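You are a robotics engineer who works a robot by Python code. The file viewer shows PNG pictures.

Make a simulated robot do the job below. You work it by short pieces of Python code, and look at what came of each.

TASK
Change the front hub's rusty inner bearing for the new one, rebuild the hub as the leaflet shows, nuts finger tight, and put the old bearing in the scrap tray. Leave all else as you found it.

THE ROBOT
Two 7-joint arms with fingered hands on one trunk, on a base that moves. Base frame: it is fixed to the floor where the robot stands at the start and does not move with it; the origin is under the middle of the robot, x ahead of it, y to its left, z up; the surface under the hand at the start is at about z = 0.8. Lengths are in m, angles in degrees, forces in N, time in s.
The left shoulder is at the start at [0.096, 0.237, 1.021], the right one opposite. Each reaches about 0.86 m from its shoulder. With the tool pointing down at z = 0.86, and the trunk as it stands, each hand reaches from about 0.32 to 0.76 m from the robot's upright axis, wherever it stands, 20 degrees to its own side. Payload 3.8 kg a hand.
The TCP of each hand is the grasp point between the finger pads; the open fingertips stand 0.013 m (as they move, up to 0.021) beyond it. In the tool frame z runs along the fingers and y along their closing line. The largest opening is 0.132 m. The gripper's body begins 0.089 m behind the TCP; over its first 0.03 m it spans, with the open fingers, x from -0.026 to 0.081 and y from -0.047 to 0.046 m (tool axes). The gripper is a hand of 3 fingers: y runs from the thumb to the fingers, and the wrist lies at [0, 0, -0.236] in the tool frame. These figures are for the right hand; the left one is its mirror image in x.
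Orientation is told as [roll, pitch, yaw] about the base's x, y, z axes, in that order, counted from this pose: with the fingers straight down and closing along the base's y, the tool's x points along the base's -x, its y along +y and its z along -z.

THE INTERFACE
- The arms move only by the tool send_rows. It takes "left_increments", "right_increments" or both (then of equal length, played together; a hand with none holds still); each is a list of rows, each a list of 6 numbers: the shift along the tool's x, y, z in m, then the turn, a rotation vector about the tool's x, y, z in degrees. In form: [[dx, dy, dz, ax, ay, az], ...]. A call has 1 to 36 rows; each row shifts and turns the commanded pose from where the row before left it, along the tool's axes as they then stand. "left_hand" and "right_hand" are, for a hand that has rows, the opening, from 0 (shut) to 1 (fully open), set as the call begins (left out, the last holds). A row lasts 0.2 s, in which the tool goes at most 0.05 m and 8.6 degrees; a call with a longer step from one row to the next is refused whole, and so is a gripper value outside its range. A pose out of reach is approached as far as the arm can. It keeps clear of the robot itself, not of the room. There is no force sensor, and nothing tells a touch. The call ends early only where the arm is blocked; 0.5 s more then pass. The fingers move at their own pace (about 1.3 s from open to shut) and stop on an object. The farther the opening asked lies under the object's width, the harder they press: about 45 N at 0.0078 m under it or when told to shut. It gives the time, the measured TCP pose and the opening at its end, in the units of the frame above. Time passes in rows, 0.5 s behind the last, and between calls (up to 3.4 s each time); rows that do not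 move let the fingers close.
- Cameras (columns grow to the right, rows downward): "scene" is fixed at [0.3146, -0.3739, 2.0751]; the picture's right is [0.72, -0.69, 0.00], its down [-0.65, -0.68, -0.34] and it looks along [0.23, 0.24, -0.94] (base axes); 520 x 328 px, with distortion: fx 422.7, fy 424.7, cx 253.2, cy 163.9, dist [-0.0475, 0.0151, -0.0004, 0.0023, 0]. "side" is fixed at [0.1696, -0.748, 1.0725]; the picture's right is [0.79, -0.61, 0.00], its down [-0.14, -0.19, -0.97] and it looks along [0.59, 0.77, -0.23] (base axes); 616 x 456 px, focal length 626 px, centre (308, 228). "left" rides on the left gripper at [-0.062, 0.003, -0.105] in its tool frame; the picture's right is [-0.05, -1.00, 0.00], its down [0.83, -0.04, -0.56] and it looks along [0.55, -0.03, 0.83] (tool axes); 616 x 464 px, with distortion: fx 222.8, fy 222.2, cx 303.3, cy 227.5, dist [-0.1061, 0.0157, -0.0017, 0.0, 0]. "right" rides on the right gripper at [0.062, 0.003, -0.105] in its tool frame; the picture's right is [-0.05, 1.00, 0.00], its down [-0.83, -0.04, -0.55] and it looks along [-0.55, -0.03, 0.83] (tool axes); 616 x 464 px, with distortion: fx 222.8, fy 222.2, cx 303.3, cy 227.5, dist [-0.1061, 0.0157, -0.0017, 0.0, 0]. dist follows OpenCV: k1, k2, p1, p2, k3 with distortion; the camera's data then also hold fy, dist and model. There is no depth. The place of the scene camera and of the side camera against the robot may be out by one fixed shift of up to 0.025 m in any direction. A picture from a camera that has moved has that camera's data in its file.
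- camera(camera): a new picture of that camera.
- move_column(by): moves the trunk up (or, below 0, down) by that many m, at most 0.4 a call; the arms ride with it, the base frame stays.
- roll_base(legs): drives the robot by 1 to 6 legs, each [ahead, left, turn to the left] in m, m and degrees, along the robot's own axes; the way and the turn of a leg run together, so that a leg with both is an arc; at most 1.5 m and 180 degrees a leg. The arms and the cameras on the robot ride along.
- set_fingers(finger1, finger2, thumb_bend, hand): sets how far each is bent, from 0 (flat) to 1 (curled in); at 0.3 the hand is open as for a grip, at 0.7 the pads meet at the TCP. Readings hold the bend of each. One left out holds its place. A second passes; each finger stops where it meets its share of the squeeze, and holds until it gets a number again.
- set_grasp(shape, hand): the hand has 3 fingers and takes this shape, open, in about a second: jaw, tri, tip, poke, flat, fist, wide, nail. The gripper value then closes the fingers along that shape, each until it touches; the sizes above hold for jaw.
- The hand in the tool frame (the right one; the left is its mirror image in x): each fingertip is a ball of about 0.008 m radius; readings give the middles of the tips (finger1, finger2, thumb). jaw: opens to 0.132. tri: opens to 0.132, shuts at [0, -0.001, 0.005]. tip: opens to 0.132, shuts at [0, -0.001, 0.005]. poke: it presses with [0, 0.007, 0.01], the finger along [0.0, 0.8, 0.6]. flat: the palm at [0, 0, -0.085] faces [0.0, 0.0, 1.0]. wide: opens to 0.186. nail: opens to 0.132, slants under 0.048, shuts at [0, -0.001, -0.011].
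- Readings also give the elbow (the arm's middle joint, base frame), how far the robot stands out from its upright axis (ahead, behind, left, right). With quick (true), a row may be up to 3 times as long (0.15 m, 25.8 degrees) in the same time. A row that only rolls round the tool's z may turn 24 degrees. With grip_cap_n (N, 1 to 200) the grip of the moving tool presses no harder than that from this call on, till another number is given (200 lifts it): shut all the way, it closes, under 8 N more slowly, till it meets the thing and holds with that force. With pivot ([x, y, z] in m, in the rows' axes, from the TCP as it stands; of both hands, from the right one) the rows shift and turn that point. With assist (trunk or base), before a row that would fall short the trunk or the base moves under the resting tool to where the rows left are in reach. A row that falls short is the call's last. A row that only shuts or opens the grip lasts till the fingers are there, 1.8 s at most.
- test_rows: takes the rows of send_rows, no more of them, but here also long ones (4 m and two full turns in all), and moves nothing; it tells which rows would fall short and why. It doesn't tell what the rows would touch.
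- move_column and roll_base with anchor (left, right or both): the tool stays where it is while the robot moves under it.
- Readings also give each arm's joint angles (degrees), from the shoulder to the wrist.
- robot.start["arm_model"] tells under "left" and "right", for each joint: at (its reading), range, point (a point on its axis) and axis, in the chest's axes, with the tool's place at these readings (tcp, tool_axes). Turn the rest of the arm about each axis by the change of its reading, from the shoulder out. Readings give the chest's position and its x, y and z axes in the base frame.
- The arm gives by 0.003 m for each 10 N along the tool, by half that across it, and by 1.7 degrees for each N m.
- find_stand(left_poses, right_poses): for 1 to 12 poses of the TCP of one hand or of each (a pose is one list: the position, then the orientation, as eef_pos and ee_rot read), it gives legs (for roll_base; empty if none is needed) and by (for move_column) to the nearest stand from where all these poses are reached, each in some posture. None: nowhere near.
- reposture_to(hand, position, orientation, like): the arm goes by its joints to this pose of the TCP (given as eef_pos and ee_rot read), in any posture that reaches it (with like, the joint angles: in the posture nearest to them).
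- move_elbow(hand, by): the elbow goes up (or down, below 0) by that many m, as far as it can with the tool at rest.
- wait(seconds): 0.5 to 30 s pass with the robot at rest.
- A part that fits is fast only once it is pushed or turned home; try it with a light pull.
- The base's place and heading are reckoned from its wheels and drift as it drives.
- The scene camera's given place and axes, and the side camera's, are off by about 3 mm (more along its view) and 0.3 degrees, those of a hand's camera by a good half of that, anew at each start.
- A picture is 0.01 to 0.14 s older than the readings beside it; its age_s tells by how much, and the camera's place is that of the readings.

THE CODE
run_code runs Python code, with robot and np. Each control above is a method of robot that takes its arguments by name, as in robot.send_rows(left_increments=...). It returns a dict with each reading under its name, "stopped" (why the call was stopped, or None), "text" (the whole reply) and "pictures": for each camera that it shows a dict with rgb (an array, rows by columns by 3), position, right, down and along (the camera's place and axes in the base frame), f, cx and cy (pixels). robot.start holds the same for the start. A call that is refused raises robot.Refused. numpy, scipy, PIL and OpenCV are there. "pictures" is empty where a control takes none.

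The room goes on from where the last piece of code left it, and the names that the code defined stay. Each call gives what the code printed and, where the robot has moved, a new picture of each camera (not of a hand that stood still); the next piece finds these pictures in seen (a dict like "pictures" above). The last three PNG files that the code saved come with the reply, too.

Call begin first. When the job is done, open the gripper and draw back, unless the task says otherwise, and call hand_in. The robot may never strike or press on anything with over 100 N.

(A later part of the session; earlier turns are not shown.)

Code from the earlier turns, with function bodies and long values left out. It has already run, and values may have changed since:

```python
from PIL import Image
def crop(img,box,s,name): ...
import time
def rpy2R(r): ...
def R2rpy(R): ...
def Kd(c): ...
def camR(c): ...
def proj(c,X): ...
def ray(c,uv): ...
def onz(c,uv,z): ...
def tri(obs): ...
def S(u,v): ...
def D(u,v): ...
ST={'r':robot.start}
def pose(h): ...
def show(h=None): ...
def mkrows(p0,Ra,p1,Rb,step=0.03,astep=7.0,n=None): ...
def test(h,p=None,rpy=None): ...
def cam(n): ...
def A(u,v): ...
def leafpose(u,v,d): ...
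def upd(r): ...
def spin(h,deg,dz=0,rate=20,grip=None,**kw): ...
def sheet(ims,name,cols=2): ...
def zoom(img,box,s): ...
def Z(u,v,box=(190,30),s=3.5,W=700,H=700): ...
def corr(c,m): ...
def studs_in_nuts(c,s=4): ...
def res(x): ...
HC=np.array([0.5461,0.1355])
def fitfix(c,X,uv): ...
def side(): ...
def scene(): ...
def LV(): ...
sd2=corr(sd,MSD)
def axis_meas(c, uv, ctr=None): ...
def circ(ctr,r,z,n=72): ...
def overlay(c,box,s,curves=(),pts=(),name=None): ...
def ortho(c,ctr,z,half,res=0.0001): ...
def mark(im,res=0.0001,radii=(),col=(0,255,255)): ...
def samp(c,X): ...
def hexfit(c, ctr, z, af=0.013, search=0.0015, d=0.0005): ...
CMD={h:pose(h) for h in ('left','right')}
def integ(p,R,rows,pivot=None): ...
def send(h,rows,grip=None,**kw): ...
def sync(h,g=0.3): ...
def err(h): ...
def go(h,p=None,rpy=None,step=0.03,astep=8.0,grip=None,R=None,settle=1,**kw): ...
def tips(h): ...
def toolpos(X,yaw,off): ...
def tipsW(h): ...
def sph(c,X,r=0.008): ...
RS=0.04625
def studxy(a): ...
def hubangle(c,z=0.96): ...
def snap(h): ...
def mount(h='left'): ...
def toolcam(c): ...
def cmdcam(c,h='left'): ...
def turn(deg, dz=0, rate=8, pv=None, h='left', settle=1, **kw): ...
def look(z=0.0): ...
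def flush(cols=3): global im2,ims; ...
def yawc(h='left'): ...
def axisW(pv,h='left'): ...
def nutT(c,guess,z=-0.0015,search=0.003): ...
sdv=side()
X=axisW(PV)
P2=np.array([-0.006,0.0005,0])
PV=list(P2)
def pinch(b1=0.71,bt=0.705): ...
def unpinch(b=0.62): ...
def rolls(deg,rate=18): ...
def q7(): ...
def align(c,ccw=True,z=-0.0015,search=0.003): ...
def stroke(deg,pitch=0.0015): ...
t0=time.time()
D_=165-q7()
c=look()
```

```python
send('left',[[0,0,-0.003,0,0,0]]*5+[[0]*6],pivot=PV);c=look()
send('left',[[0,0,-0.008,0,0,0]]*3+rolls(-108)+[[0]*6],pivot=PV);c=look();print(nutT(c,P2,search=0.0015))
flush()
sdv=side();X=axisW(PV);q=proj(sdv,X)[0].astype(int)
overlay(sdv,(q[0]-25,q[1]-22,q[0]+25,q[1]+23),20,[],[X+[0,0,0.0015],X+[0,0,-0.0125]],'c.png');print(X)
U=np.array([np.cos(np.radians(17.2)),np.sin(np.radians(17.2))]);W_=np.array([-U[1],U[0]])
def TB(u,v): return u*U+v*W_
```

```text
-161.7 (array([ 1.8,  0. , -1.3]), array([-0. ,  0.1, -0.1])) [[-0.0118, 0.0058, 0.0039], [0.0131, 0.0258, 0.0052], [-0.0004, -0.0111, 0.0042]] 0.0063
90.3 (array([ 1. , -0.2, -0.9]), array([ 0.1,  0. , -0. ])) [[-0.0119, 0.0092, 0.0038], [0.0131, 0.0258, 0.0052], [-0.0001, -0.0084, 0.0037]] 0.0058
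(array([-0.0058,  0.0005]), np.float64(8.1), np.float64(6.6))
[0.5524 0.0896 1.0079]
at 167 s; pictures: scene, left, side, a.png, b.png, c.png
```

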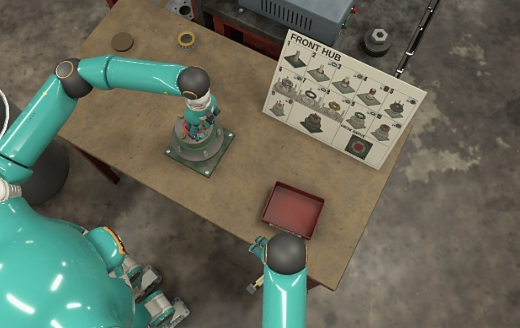

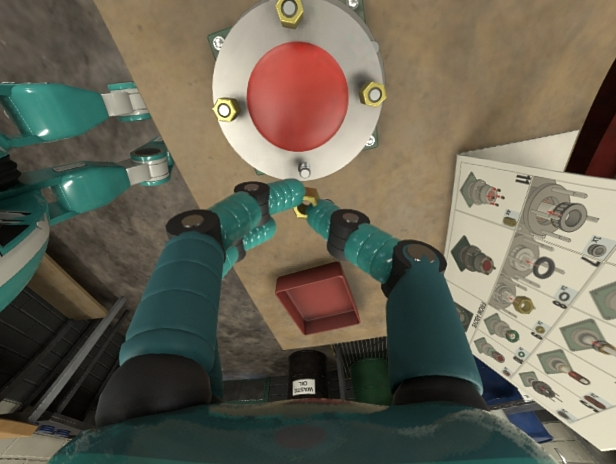

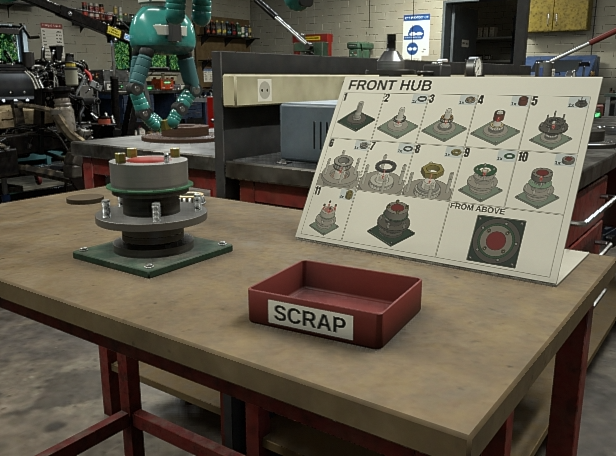

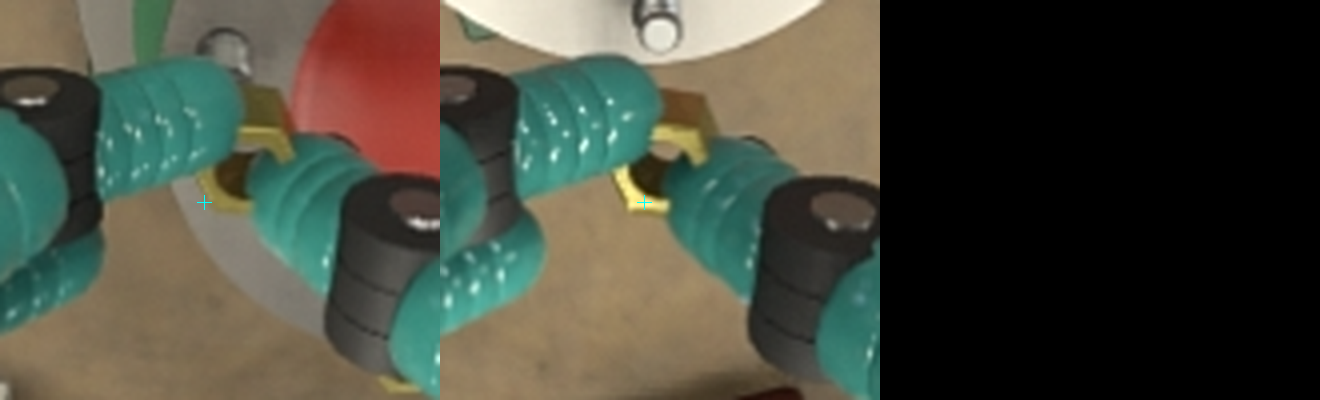

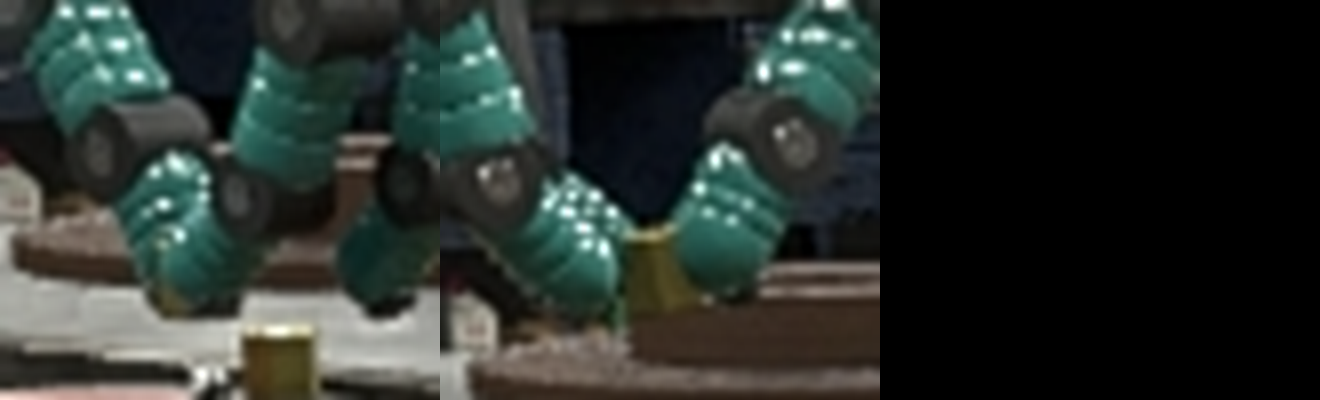

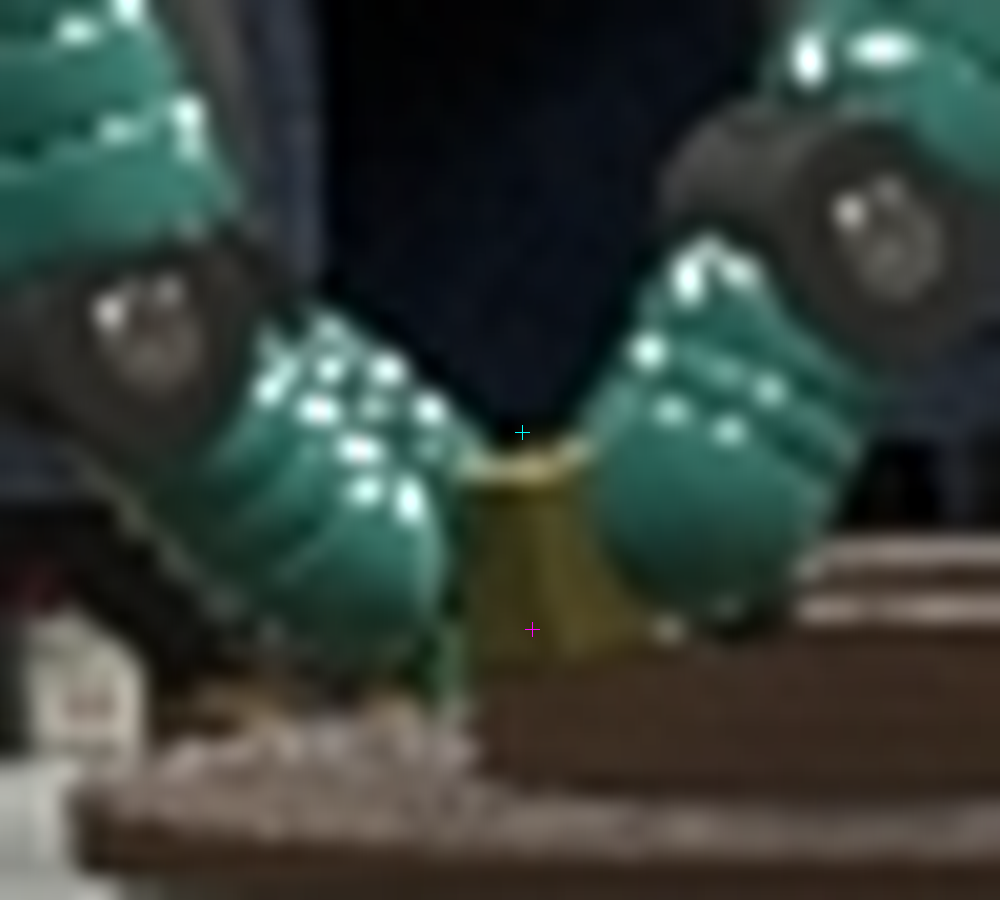

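```python
cor=HC-0.0865*U-0.0865*W_
print(axis_meas(sd2,D(495,790),cor),axis_meas(sd2,D(495,764),cor))
cor=HC+0.0865*U-0.0865*W_
print(axis_meas(sd2,D(914,650),cor),axis_meas(sd2,D(914,626),cor))
NS=[TB(0.425,-0.175),TB(0.485,-0.175),TB(0.425,-0.235),TB(0.485,-0.235)];print(NS)
y=yawc();print(y)
go('left',toolpos([*NS[3],1.0],y,P2),step=0.025,settle=0)
go('left',toolpos([*NS[3],0.83],y,P2),step=0.025,settle=2);show('left');c=look()
flush()
```

```text
(0.0008, 0.798) (0.0012, 0.8055)
(-0.0006, 0.7994) (-0.0004, 0.8073)
[array([ 0.4577, -0.0415]), array([ 0.5151, -0.0238]), array([ 0.4755, -0.0988]), array([ 0.5328, -0.0811])]
90.30000000000003
left [0.5349, -0.0885, 0.8291] [-0.2, 0.2, 90.3] w 0.0058 fingers bend [0.7, 0.6, 0.69] q [100.2, 10.9, -78.6, 51.7, -94.0, 81.3, 61.8] elb [0.3683, 0.1551, 1.1097]
90.3 (array([ 1.6, -1.4, -0.9]), array([-0.2, -0.2,  0. ])) [[-0.0119, 0.0092, 0.0038], [0.0131, 0.0258, 0.0052], [-0.0001, -0.0084, 0.0037]] 0.0058
at 170 s; pictures: scene, left, side, a.png, b.png
```

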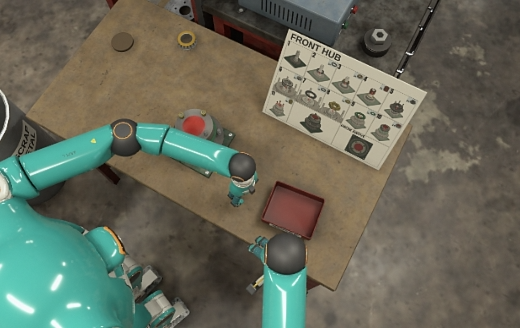

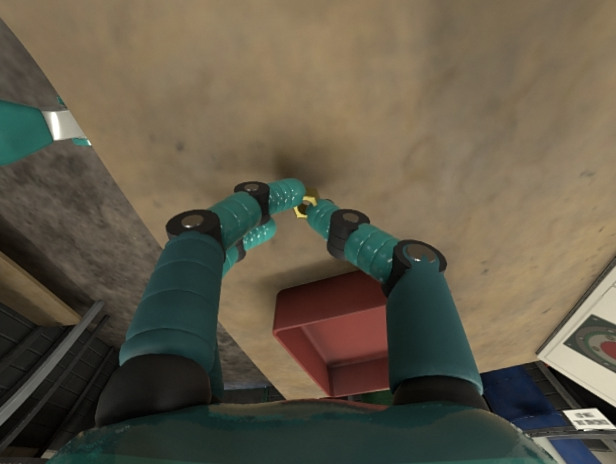

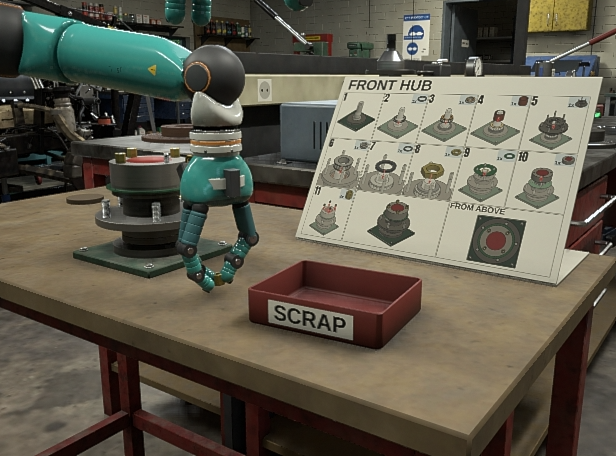

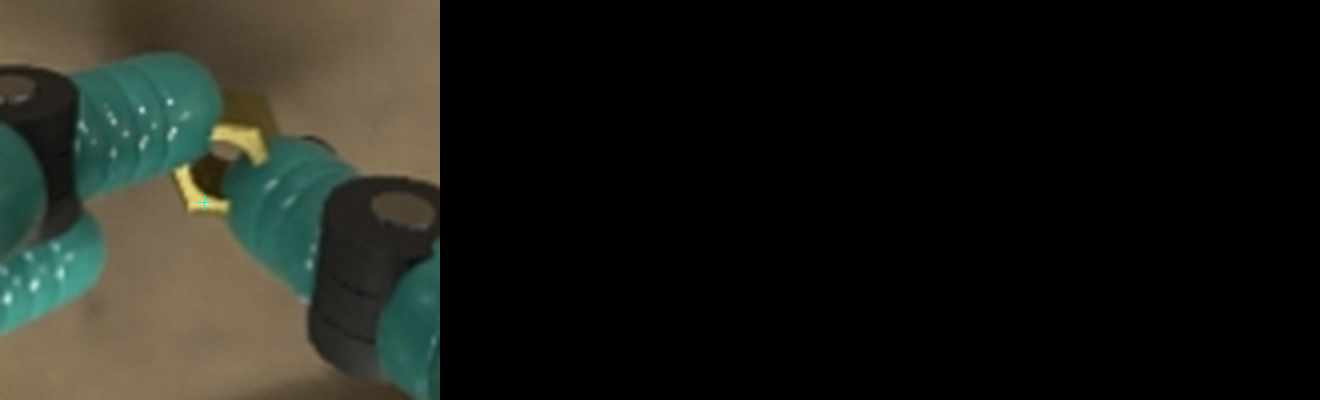

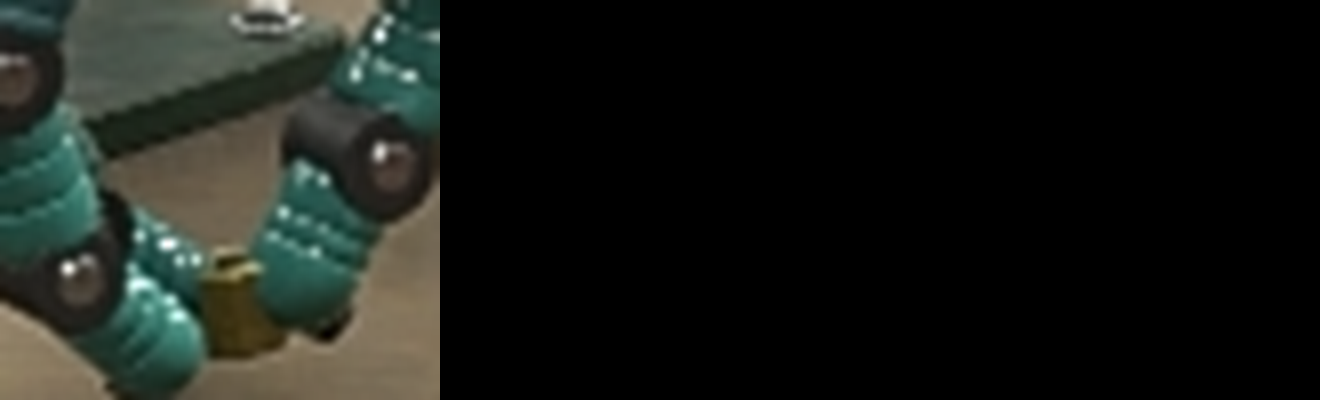

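```python
go('left',toolpos([*NS[3],0.8145],y,P2),step=0.004,settle=2);c=look()
unpinch(0.675);c=look()
unpinch(0.62);c=look();print(nutT(c,P2,0.002))
go('left',toolpos([*NS[3],0.85],y,P2),step=0.01,settle=0)
flush()
go('left',toolpos([*NS[3],1.0],y,P2),step=0.04,settle=0)
go('left',[HC[0],HC[1],1.0],[0,0,60],step=0.04,settle=2)
c=LV();print(hubangle(c))
Image.fromarray(mark(ortho(c,HC,0.96,0.07,0.00014),0.00014,(RS,))).save('c.png')
```

```text
90.3 (array([-0.5, -1. ,  1.9]), array([-0.2, -0.3,  0. ])) [[-0.0127, 0.0085, 0.0061], [0.0118, 0.0257, 0.0056], [-0.0008, -0.0097, 0.0057]] 0.0058
90.3 (array([ 4.8, -1.4,  3.1]), array([-0.2, -0.8, -0.1])) [[-0.0115, 0.0131, 0.0069], [0.0115, 0.0246, 0.0048], [0.0, -0.0107, 0.007]] 0.0116
90.3 (array([ 3. , -0.5,  4.4]), array([-0.1, -0.4,  0.1])) [[-0.0123, 0.0156, 0.0093], [0.0115, 0.0246, 0.0048], [-0.0008, -0.0239, 0.0074]] 0.0265
(array([-0.0051,  0.0029]), np.float64(55.1), np.float64(10.5))
(array([98.1,  8.4]), array([0.0466, 0.0472]))
at 179 s; pictures: scene, left, side, a.png, b.png, c.png
```

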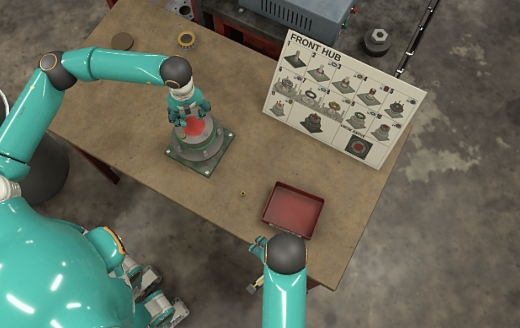

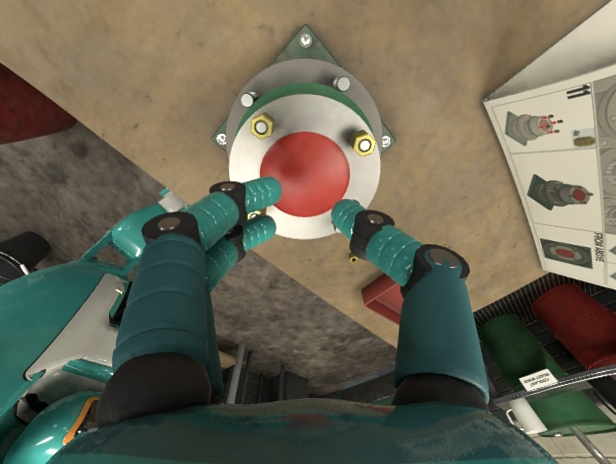

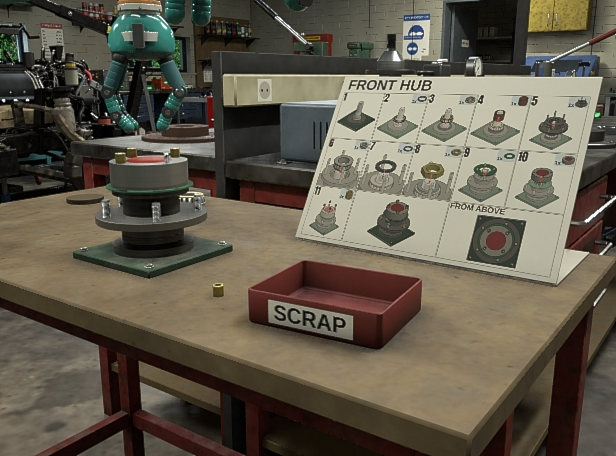

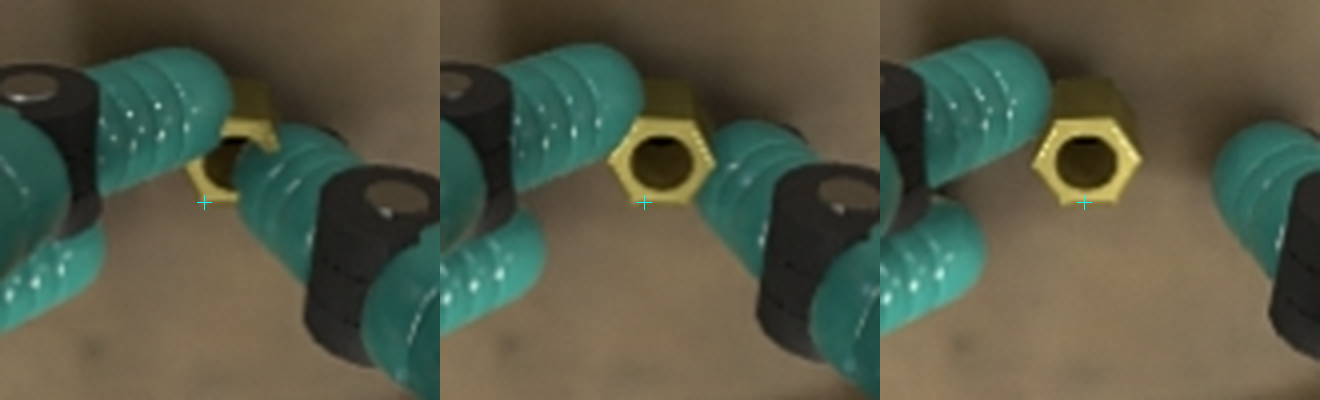

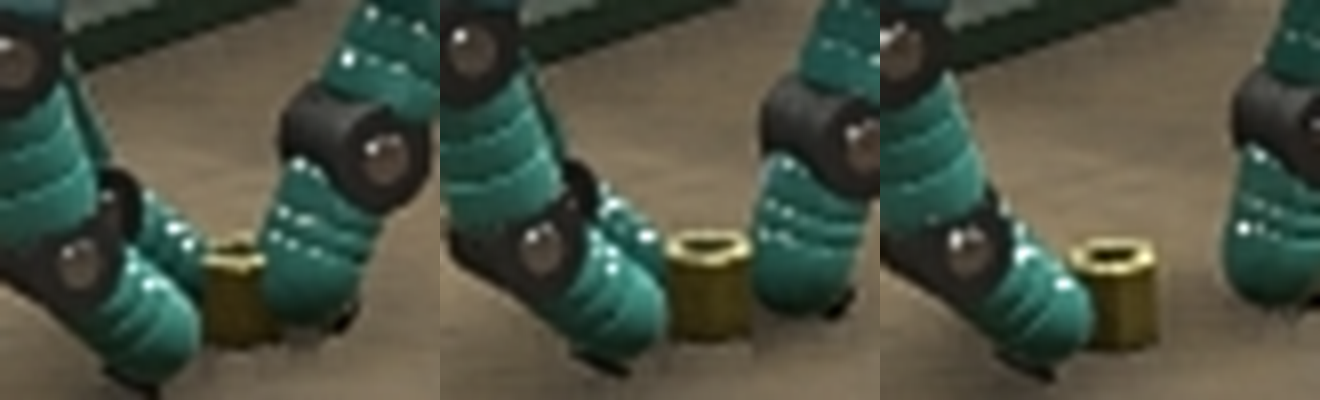

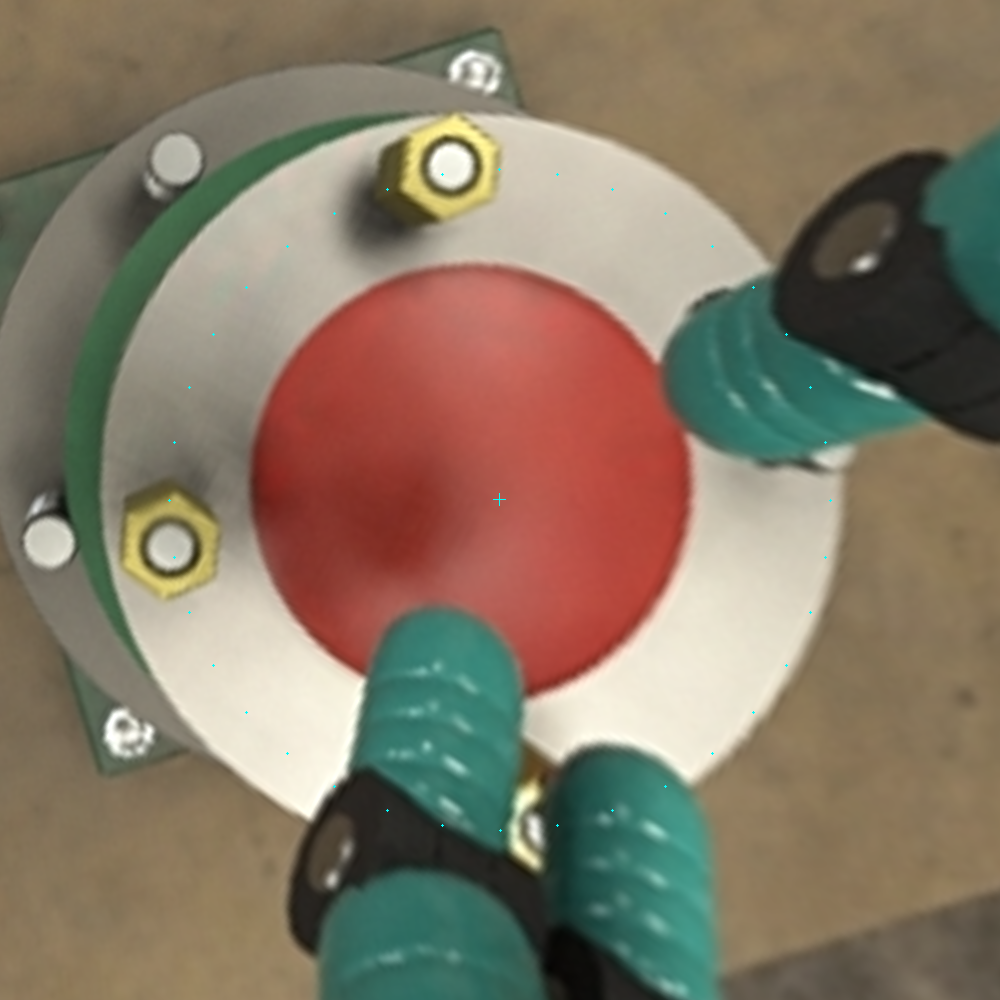

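```python
def goyaw(p,yaw,step=0.03,settle=1):
    # yaw is continuous (-130..200); turn first by pure rolls
    d=yaw-yawc()
    if abs(d)>1: send('left',rolls(d,23))
    return go('left',p,[0,0,yaw],step=step,settle=settle)
def approach_nut(xy,yaw=-115):
    goyaw(toolpos([*xy,0.982],yaw,P2),yaw,settle=1)
    go('left',toolpos([*xy,0.9628],yaw,P2),step=0.007,settle=2)
def loosen(n,first=True):
    tot=0
    for k in range(n):
        if k>0 or not first:
            unpinch();send('left',rolls(-(q7()+140))+[[0]*6],pivot=PV)
        c=LV();print('align',align(c));pinch()
        if k==0: look()
        D_=165-q7();stroke(D_);tot+=D_;c=look();print('turned',round(D_),nutT(c,P2,search=0.0015))
    return tot
t0=time.time()
approach_nut(studxy(8.3)[2]);c=look();print(nutT(c,P2))
print(loosen(2),time.time()-t0)
send('left',[[0,0,-0.002,0,0,0]]*2+[[0]*6],pivot=PV);c=look()
flush()
```

```text
-115.0 (array([ 0.5, -1.3,  0.7]), array([-0. ,  0.1,  0.2])) [[-0.0116, 0.0212, 0.0054], [0.0115, 0.0246, 0.0048], [0.0003, -0.0229, 0.004]] 0.0304
(array([-0.0073,  0.0002]), np.float64(40.2), np.float64(9.0))
align (array([-0.0073,  0.0002]), np.float64(40.2), np.float64(8.9), 14)
-100.8 (array([-2.2, -1.2,  0.2]), array([ 0.1,  0.2, -0.1])) [[-0.0118, 0.0123, 0.0051], [0.0115, 0.0246, 0.0048], [0.0003, -0.0092, 0.0054]] 0.0097
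-168.8 (array([2.5, 2.1, 1.1]), array([ 0. , -0.2,  0.1])) [[-0.0117, -0.0041, -0.0017], [0.0115, 0.0246, 0.0048], [0.0, -0.0102, 0.0037]] 0.0
turned 292 (array([-0.0076,  0.0021]), np.float64(11.8), np.float64(5.2))
align (array([-0.0079,  0.0005]), np.float64(38.7), np.float64(8.7), 16)
-169.1 (array([ 0.9, -0. , -1.3]), array([ 0.1, -0.5, -0.2])) [[-0.0118, 0.0106, 0.0053], [0.0115, 0.0246, 0.0048], [0.0003, -0.0105, 0.0051]] 0.0096
turned 289 (array([-0.0072,  0.0004]), np.float64(2.9), np.float64(6.7))
580.6 95.0382821559906
-169.1 (array([ 0.3, -0.3, -5.3]), array([ 0.1, -0.2, -0.2])) [[-0.012, 0.0108, 0.0047], [0.0115, 0.0246, 0.0048], [0.0003, -0.0105, 0.0051]] 0.0097
at 203 s; pictures: scene, left, side, a.png, b.png
```

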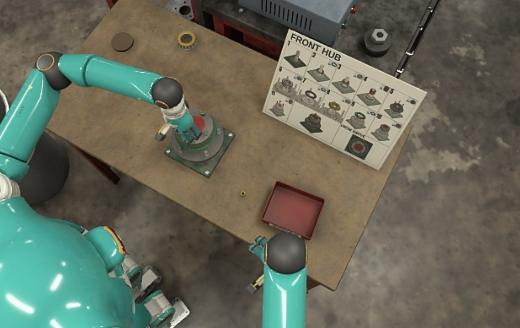

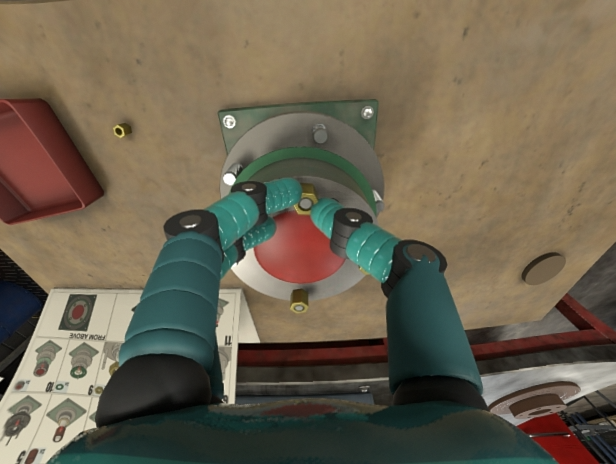

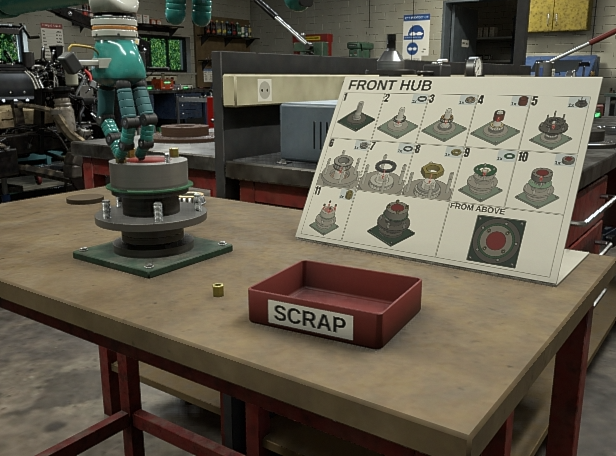

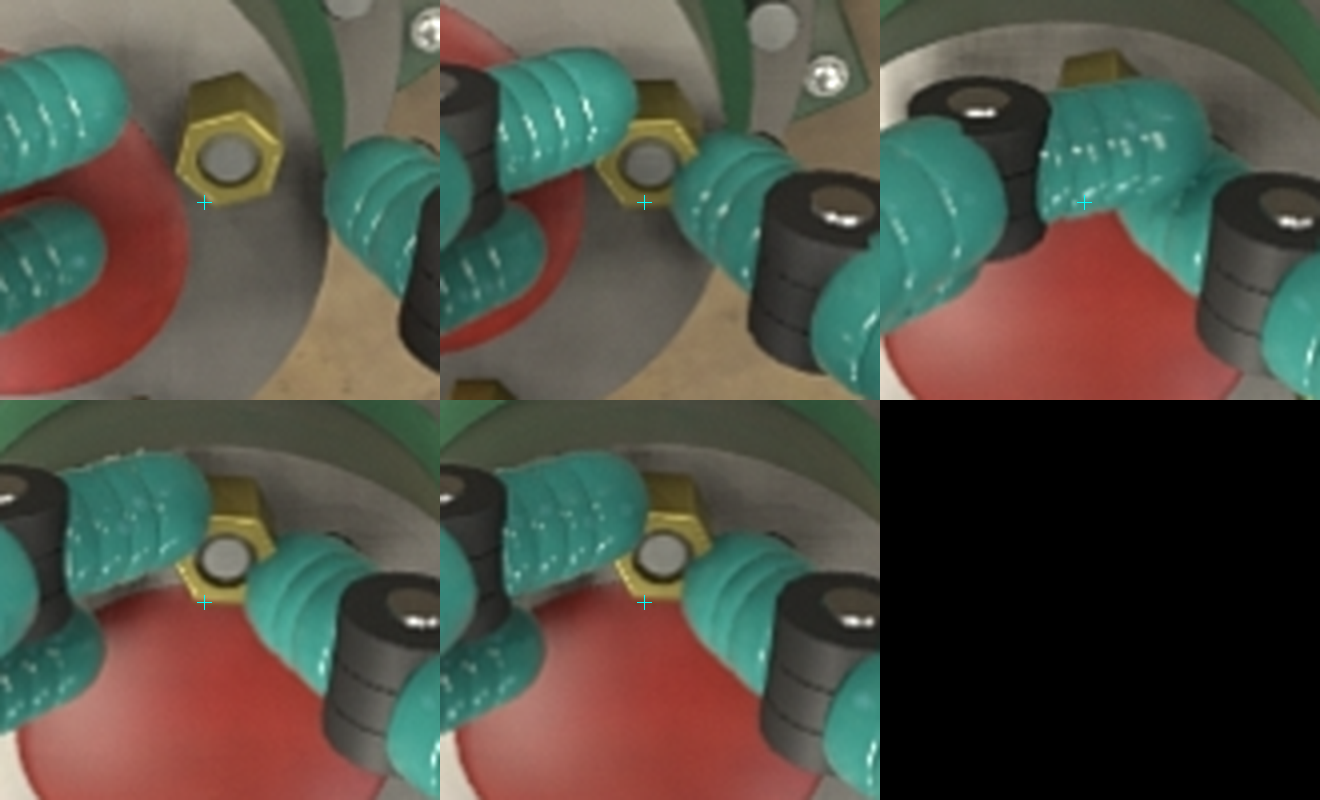

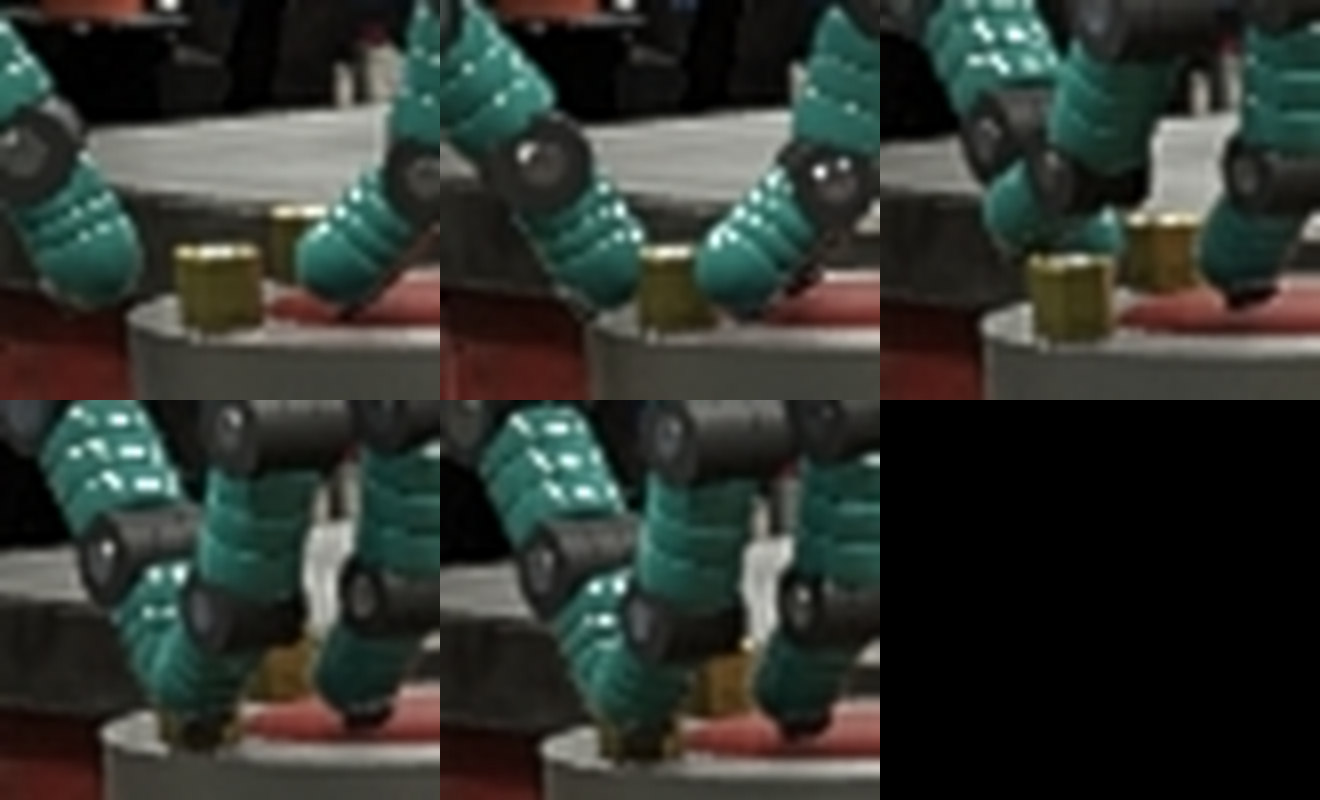

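```python
send('left',[[0,0,0.002,0,0,0]]*2+[[0]*6],pivot=PV)
unpinch();send('left',rolls(-(q7()+140))+[[0]*6],pivot=PV)
p,R=CMD['left'];print(p);go('left',[p[0],p[1],0.9622],step=0.003)
c=look();print('align',align(c));pinch();c=look();print(nutT(c,P2,search=0.0015))
for d in (20,25,45,80):
    send('left',rolls(d)+[[0]*6],pivot=PV);c=look();print(d,nutT(c,P2,search=0.0015))
flush()
```

```text
[0.5007 0.1318 0.9652]
-113.3 (array([-1.4, -1.6, -0.7]), array([-0. , -0.1, -0.1])) [[-0.0125, 0.0209, 0.0053], [0.0115, 0.0246, 0.0048], [0.0005, -0.0227, 0.0037]] 0.0302
align (array([-0.0055,  0.0014]), np.float64(56.5), np.float64(9.2), -2)
-113.3 (array([-1.1, -3.1, -0.3]), array([ 0. ,  0.1, -0.1])) [[-0.0118, 0.007, 0.0042], [0.0115, 0.0246, 0.0048], [0.0002, -0.0111, 0.0046]] 0.0063
(array([-0.0067,  0.002 ]), np.float64(33.1), np.float64(5.1))
-93.3 (array([ 0.5, -1.5, -0.7]), array([-0.1,  0.2, -0.2])) [[-0.0118, 0.0056, 0.0048], [0.0121, 0.0239, 0.0047], [0.0003, -0.0084, 0.0046]] 0.0047
20 (array([-0.0038,  0.0022]), np.float64(48.3), np.float64(4.9))
-68.3 (array([ 0.3, -1.4, -0.3]), array([-0.2, -0.1, -0. ])) [[-0.0118, 0.0056, 0.0048], [0.0121, 0.0239, 0.0047], [0.0004, -0.0097, 0.0037]] 0.0046
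25 (array([-0.0072, -0.0018]), np.float64(32.0), np.float64(5.0))
-23.3 (array([ 3.3, -0.6,  0.2]), array([ 0.1, -0.3, -0.3])) [[-0.0118, 0.0056, 0.0048], [0.0121, 0.0239, 0.0047], [0.0004, -0.0094, 0.0041]] 0.0045
45 (array([-0.0077,  0.0019]), np.float64(39.7), np.float64(5.4))
56.7 (array([4.2, 4.1, 0.3]), array([ 0.1, -0.6,  0.6])) [[-0.012, 0.0048, 0.0043], [0.0121, 0.0239, 0.0047], [0.0, -0.0099, 0.0053]] 0.0035
80 (array([-0.0047,  0.0005]), np.float64(24.2), np.float64(6.2))
at 219 s; pictures: scene, left, side, a.png, b.png
```

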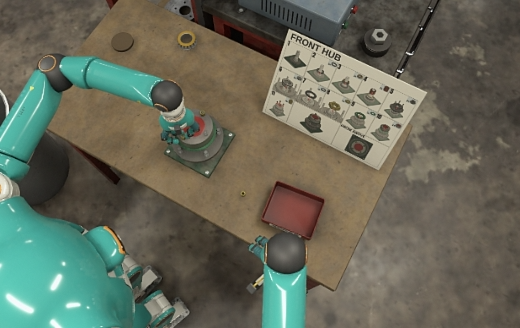

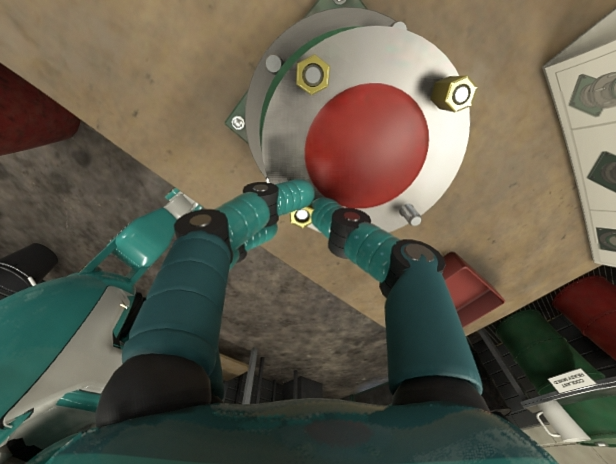

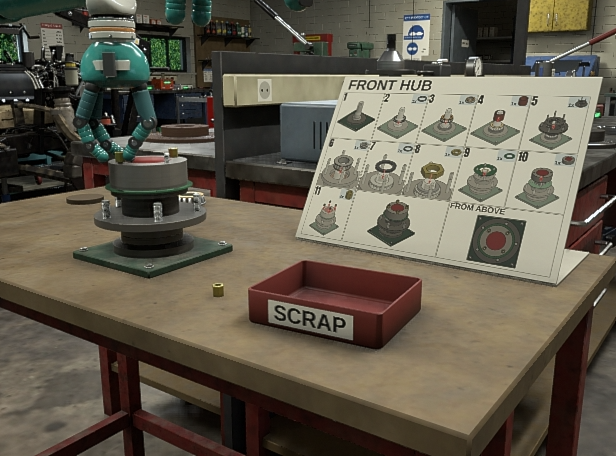

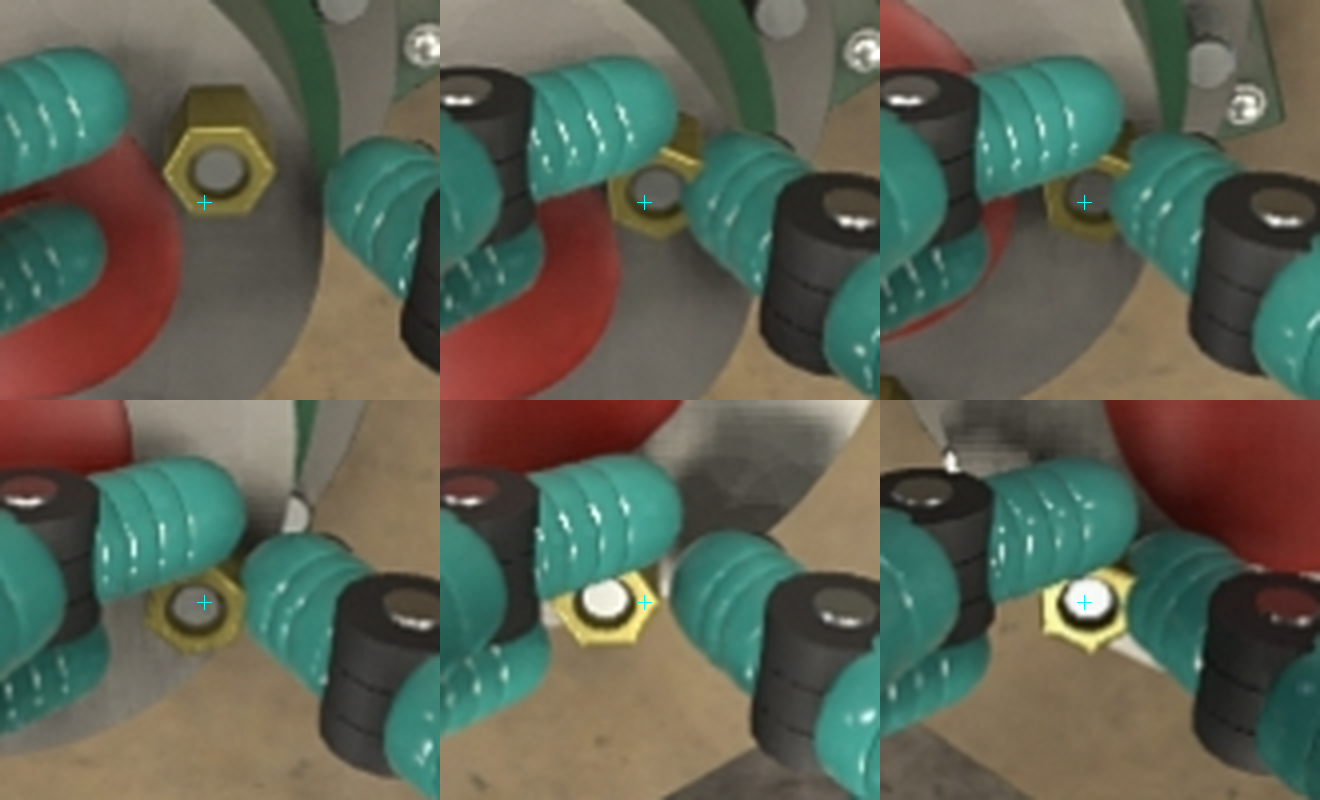

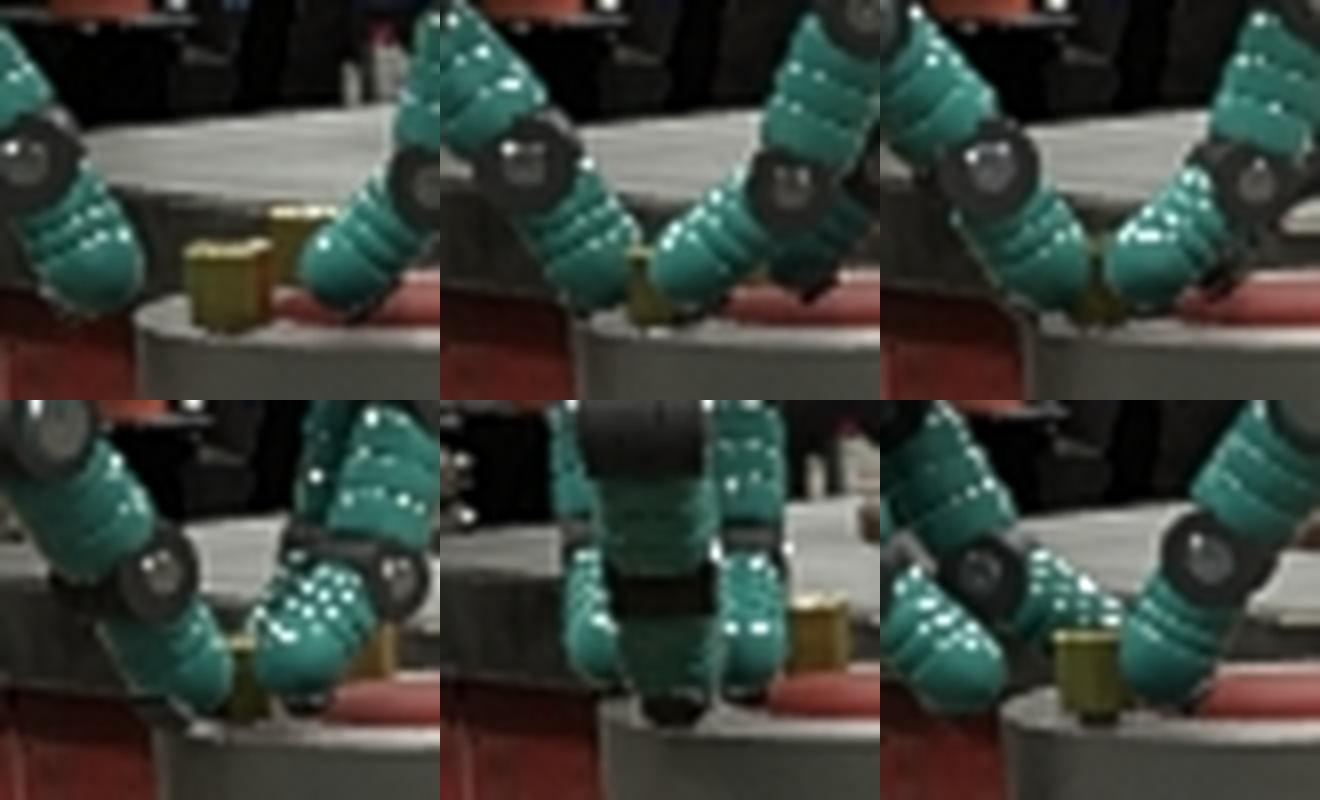

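```python
unpinch();send('left',rolls(-(q7()+140))+[[0]*6],pivot=PV)
P2=np.array([-0.006,-0.0003,0]);PV=list(P2)
c=look();print('align',align(c,z=-0.0025,search=0.004));c=look();print(nutT(c,P2,-0.0025))
pinch(0.675,0.675);c=look();print(nutT(c,P2,-0.0025,search=0.0015),ST['r']['left_bend'])
pinch(0.70,0.705);c=look();print(nutT(c,P2,-0.0025,search=0.0015),ST['r']['left_bend'])
for d in (45,100):
    send('left',rolls(d)+[[0]*6],pivot=PV);c=look();print(d,nutT(c,P2,-0.0025,search=0.0015))
flush()
```

```text
-115.6 (array([ 0.2, -0.5,  0.3]), array([ 0.,  0., -0.])) [[-0.012, 0.0215, 0.0049], [0.0121, 0.0239, 0.0047], [-0.0001, -0.0224, 0.0042]] 0.0299
align (array([-0.0066,  0.0002]), np.float64(29.4), np.float64(9.6), 25)
-90.6 (array([ 0.7,  0.1, -0.3]), array([-0.1, -0.1,  0.1])) [[-0.012, 0.0215, 0.0049], [0.0121, 0.0239, 0.0047], [-0.0001, -0.0224, 0.0042]] 0.0295
(array([-0.006 ,  0.0001]), np.float64(55.1), np.float64(8.4))
-90.6 (array([ 0.7,  0.1, -0.3]), array([-0.1, -0.2, -0.1])) [[-0.0111, 0.0131, 0.0048], [0.0121, 0.0239, 0.0047], [0.0005, -0.0145, 0.0039]] 0.0146
(array([-0.0056,  0.0004]), np.float64(55.9), np.float64(8.1)) [0.67, 0.6, 0.66]
-90.6 (array([-1.2,  0.1,  0.6]), array([-0.1, -0.1, -0.1])) [[-0.0122, 0.0109, 0.0072], [0.0121, 0.0239, 0.0047], [0.0005, -0.0092, 0.0048]] 0.0086
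(array([-0.006 ,  0.0015]), np.float64(56.9), np.float64(7.2)) [0.68, 0.6, 0.7]
-45.6 (array([0.9, 0.8, 0.3]), array([-0.1, -0.1, -0.2])) [[-0.0114, 0.0102, 0.0056], [0.0121, 0.0239, 0.0047], [-0.0001, -0.0115, 0.0048]] 0.0092
45 (array([-0.0056,  0.0003]), np.float64(59.3), np.float64(7.1))
54.4 (array([ 2.1,  0.5, -0.4]), array([ 0.4, -0.2,  0.4])) [[-0.0119, 0.0077, 0.0052], [0.0121, 0.0239, 0.0047], [0.0, -0.0087, 0.0029]] 0.0061
100 (array([-0.0057, -0.0003]), np.float64(52.9), np.float64(7.5))
at 231 s; pictures: scene, left, side, a.png, b.png
```

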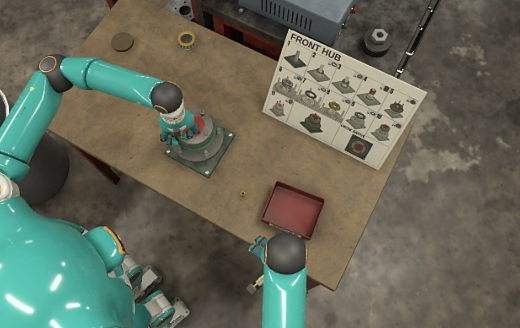

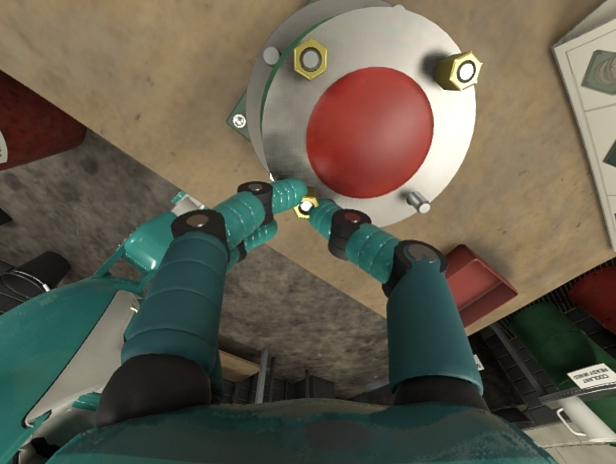

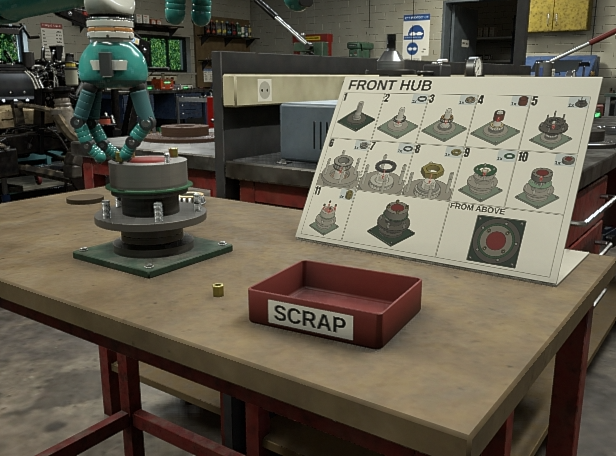

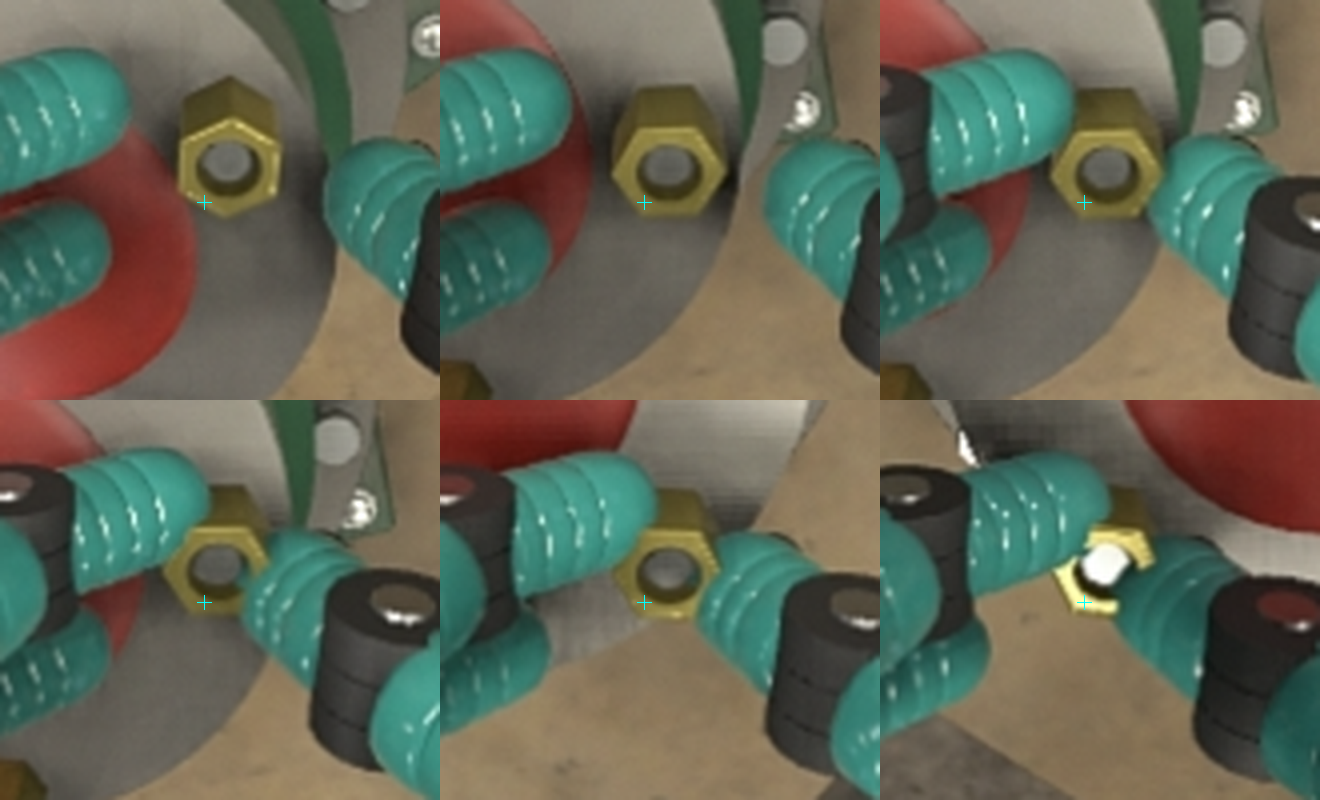

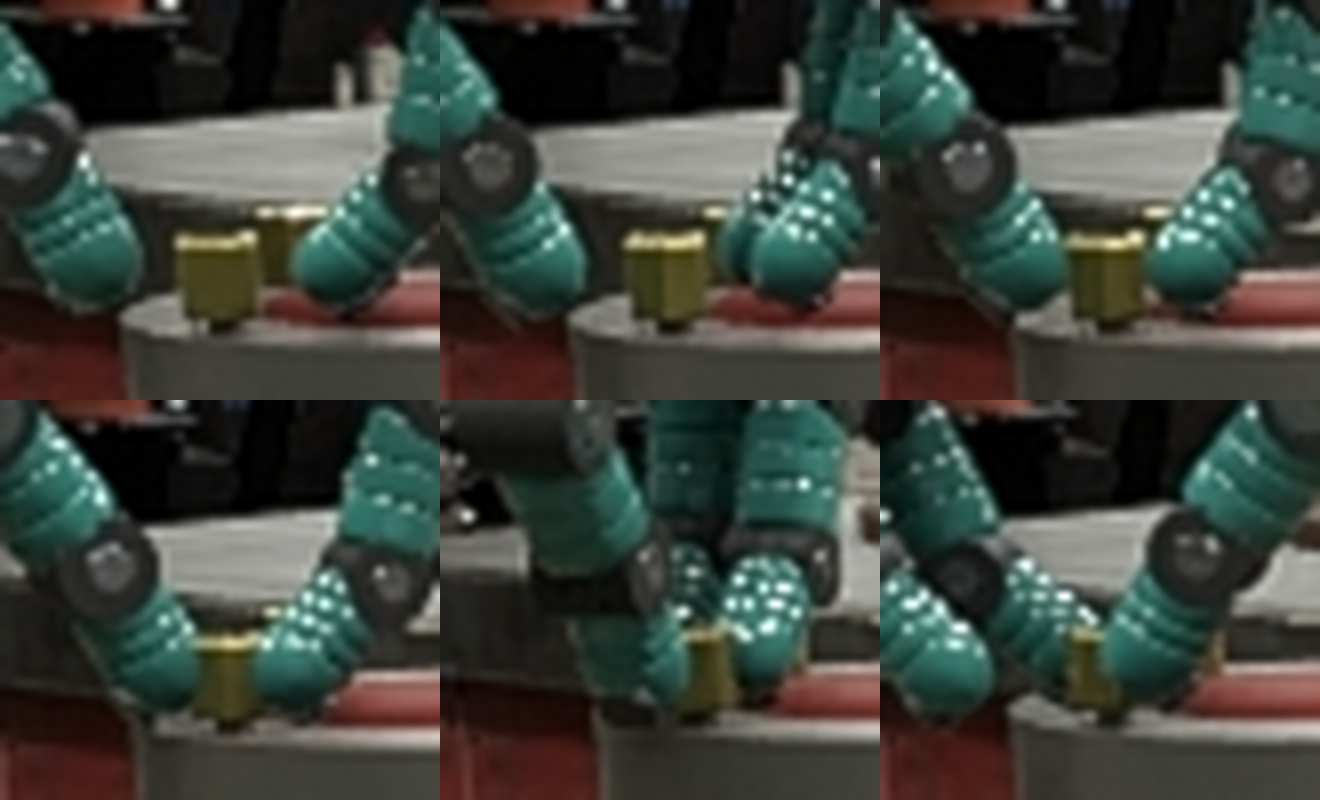

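```python
D_=165-q7();stroke(D_);c=look();print(D_,nutT(c,P2,-0.0025,search=0.0015))
def pull(d=0.004):
    send('left',[[0,0,-d/2,0,0,0]]*2+[[0]*6],pivot=PV);return look()
c=pull()
flush()
```

```text
-171.0 (array([ 0.6, -1.2, -0.5]), array([ 0.2, -0.2, -0.1])) [[-0.0119, 0.0077, 0.0052], [0.0121, 0.0239, 0.0047], [-0.0001, -0.0101, 0.0061]] 0.0066
134.6 (array([-0.0067, -0.0022]), np.float64(2.3), np.float64(7.7))
-171.0 (array([-0.9, -0.4, -0.8]), array([ 0.1, -0.1, -0.1])) [[-0.0114, 0.0069, 0.0035], [0.0121, 0.0239, 0.0047], [0.0, -0.0126, 0.0005]] 0.0074
at 235 s; pictures: scene, left, side, a.png, b.png
```

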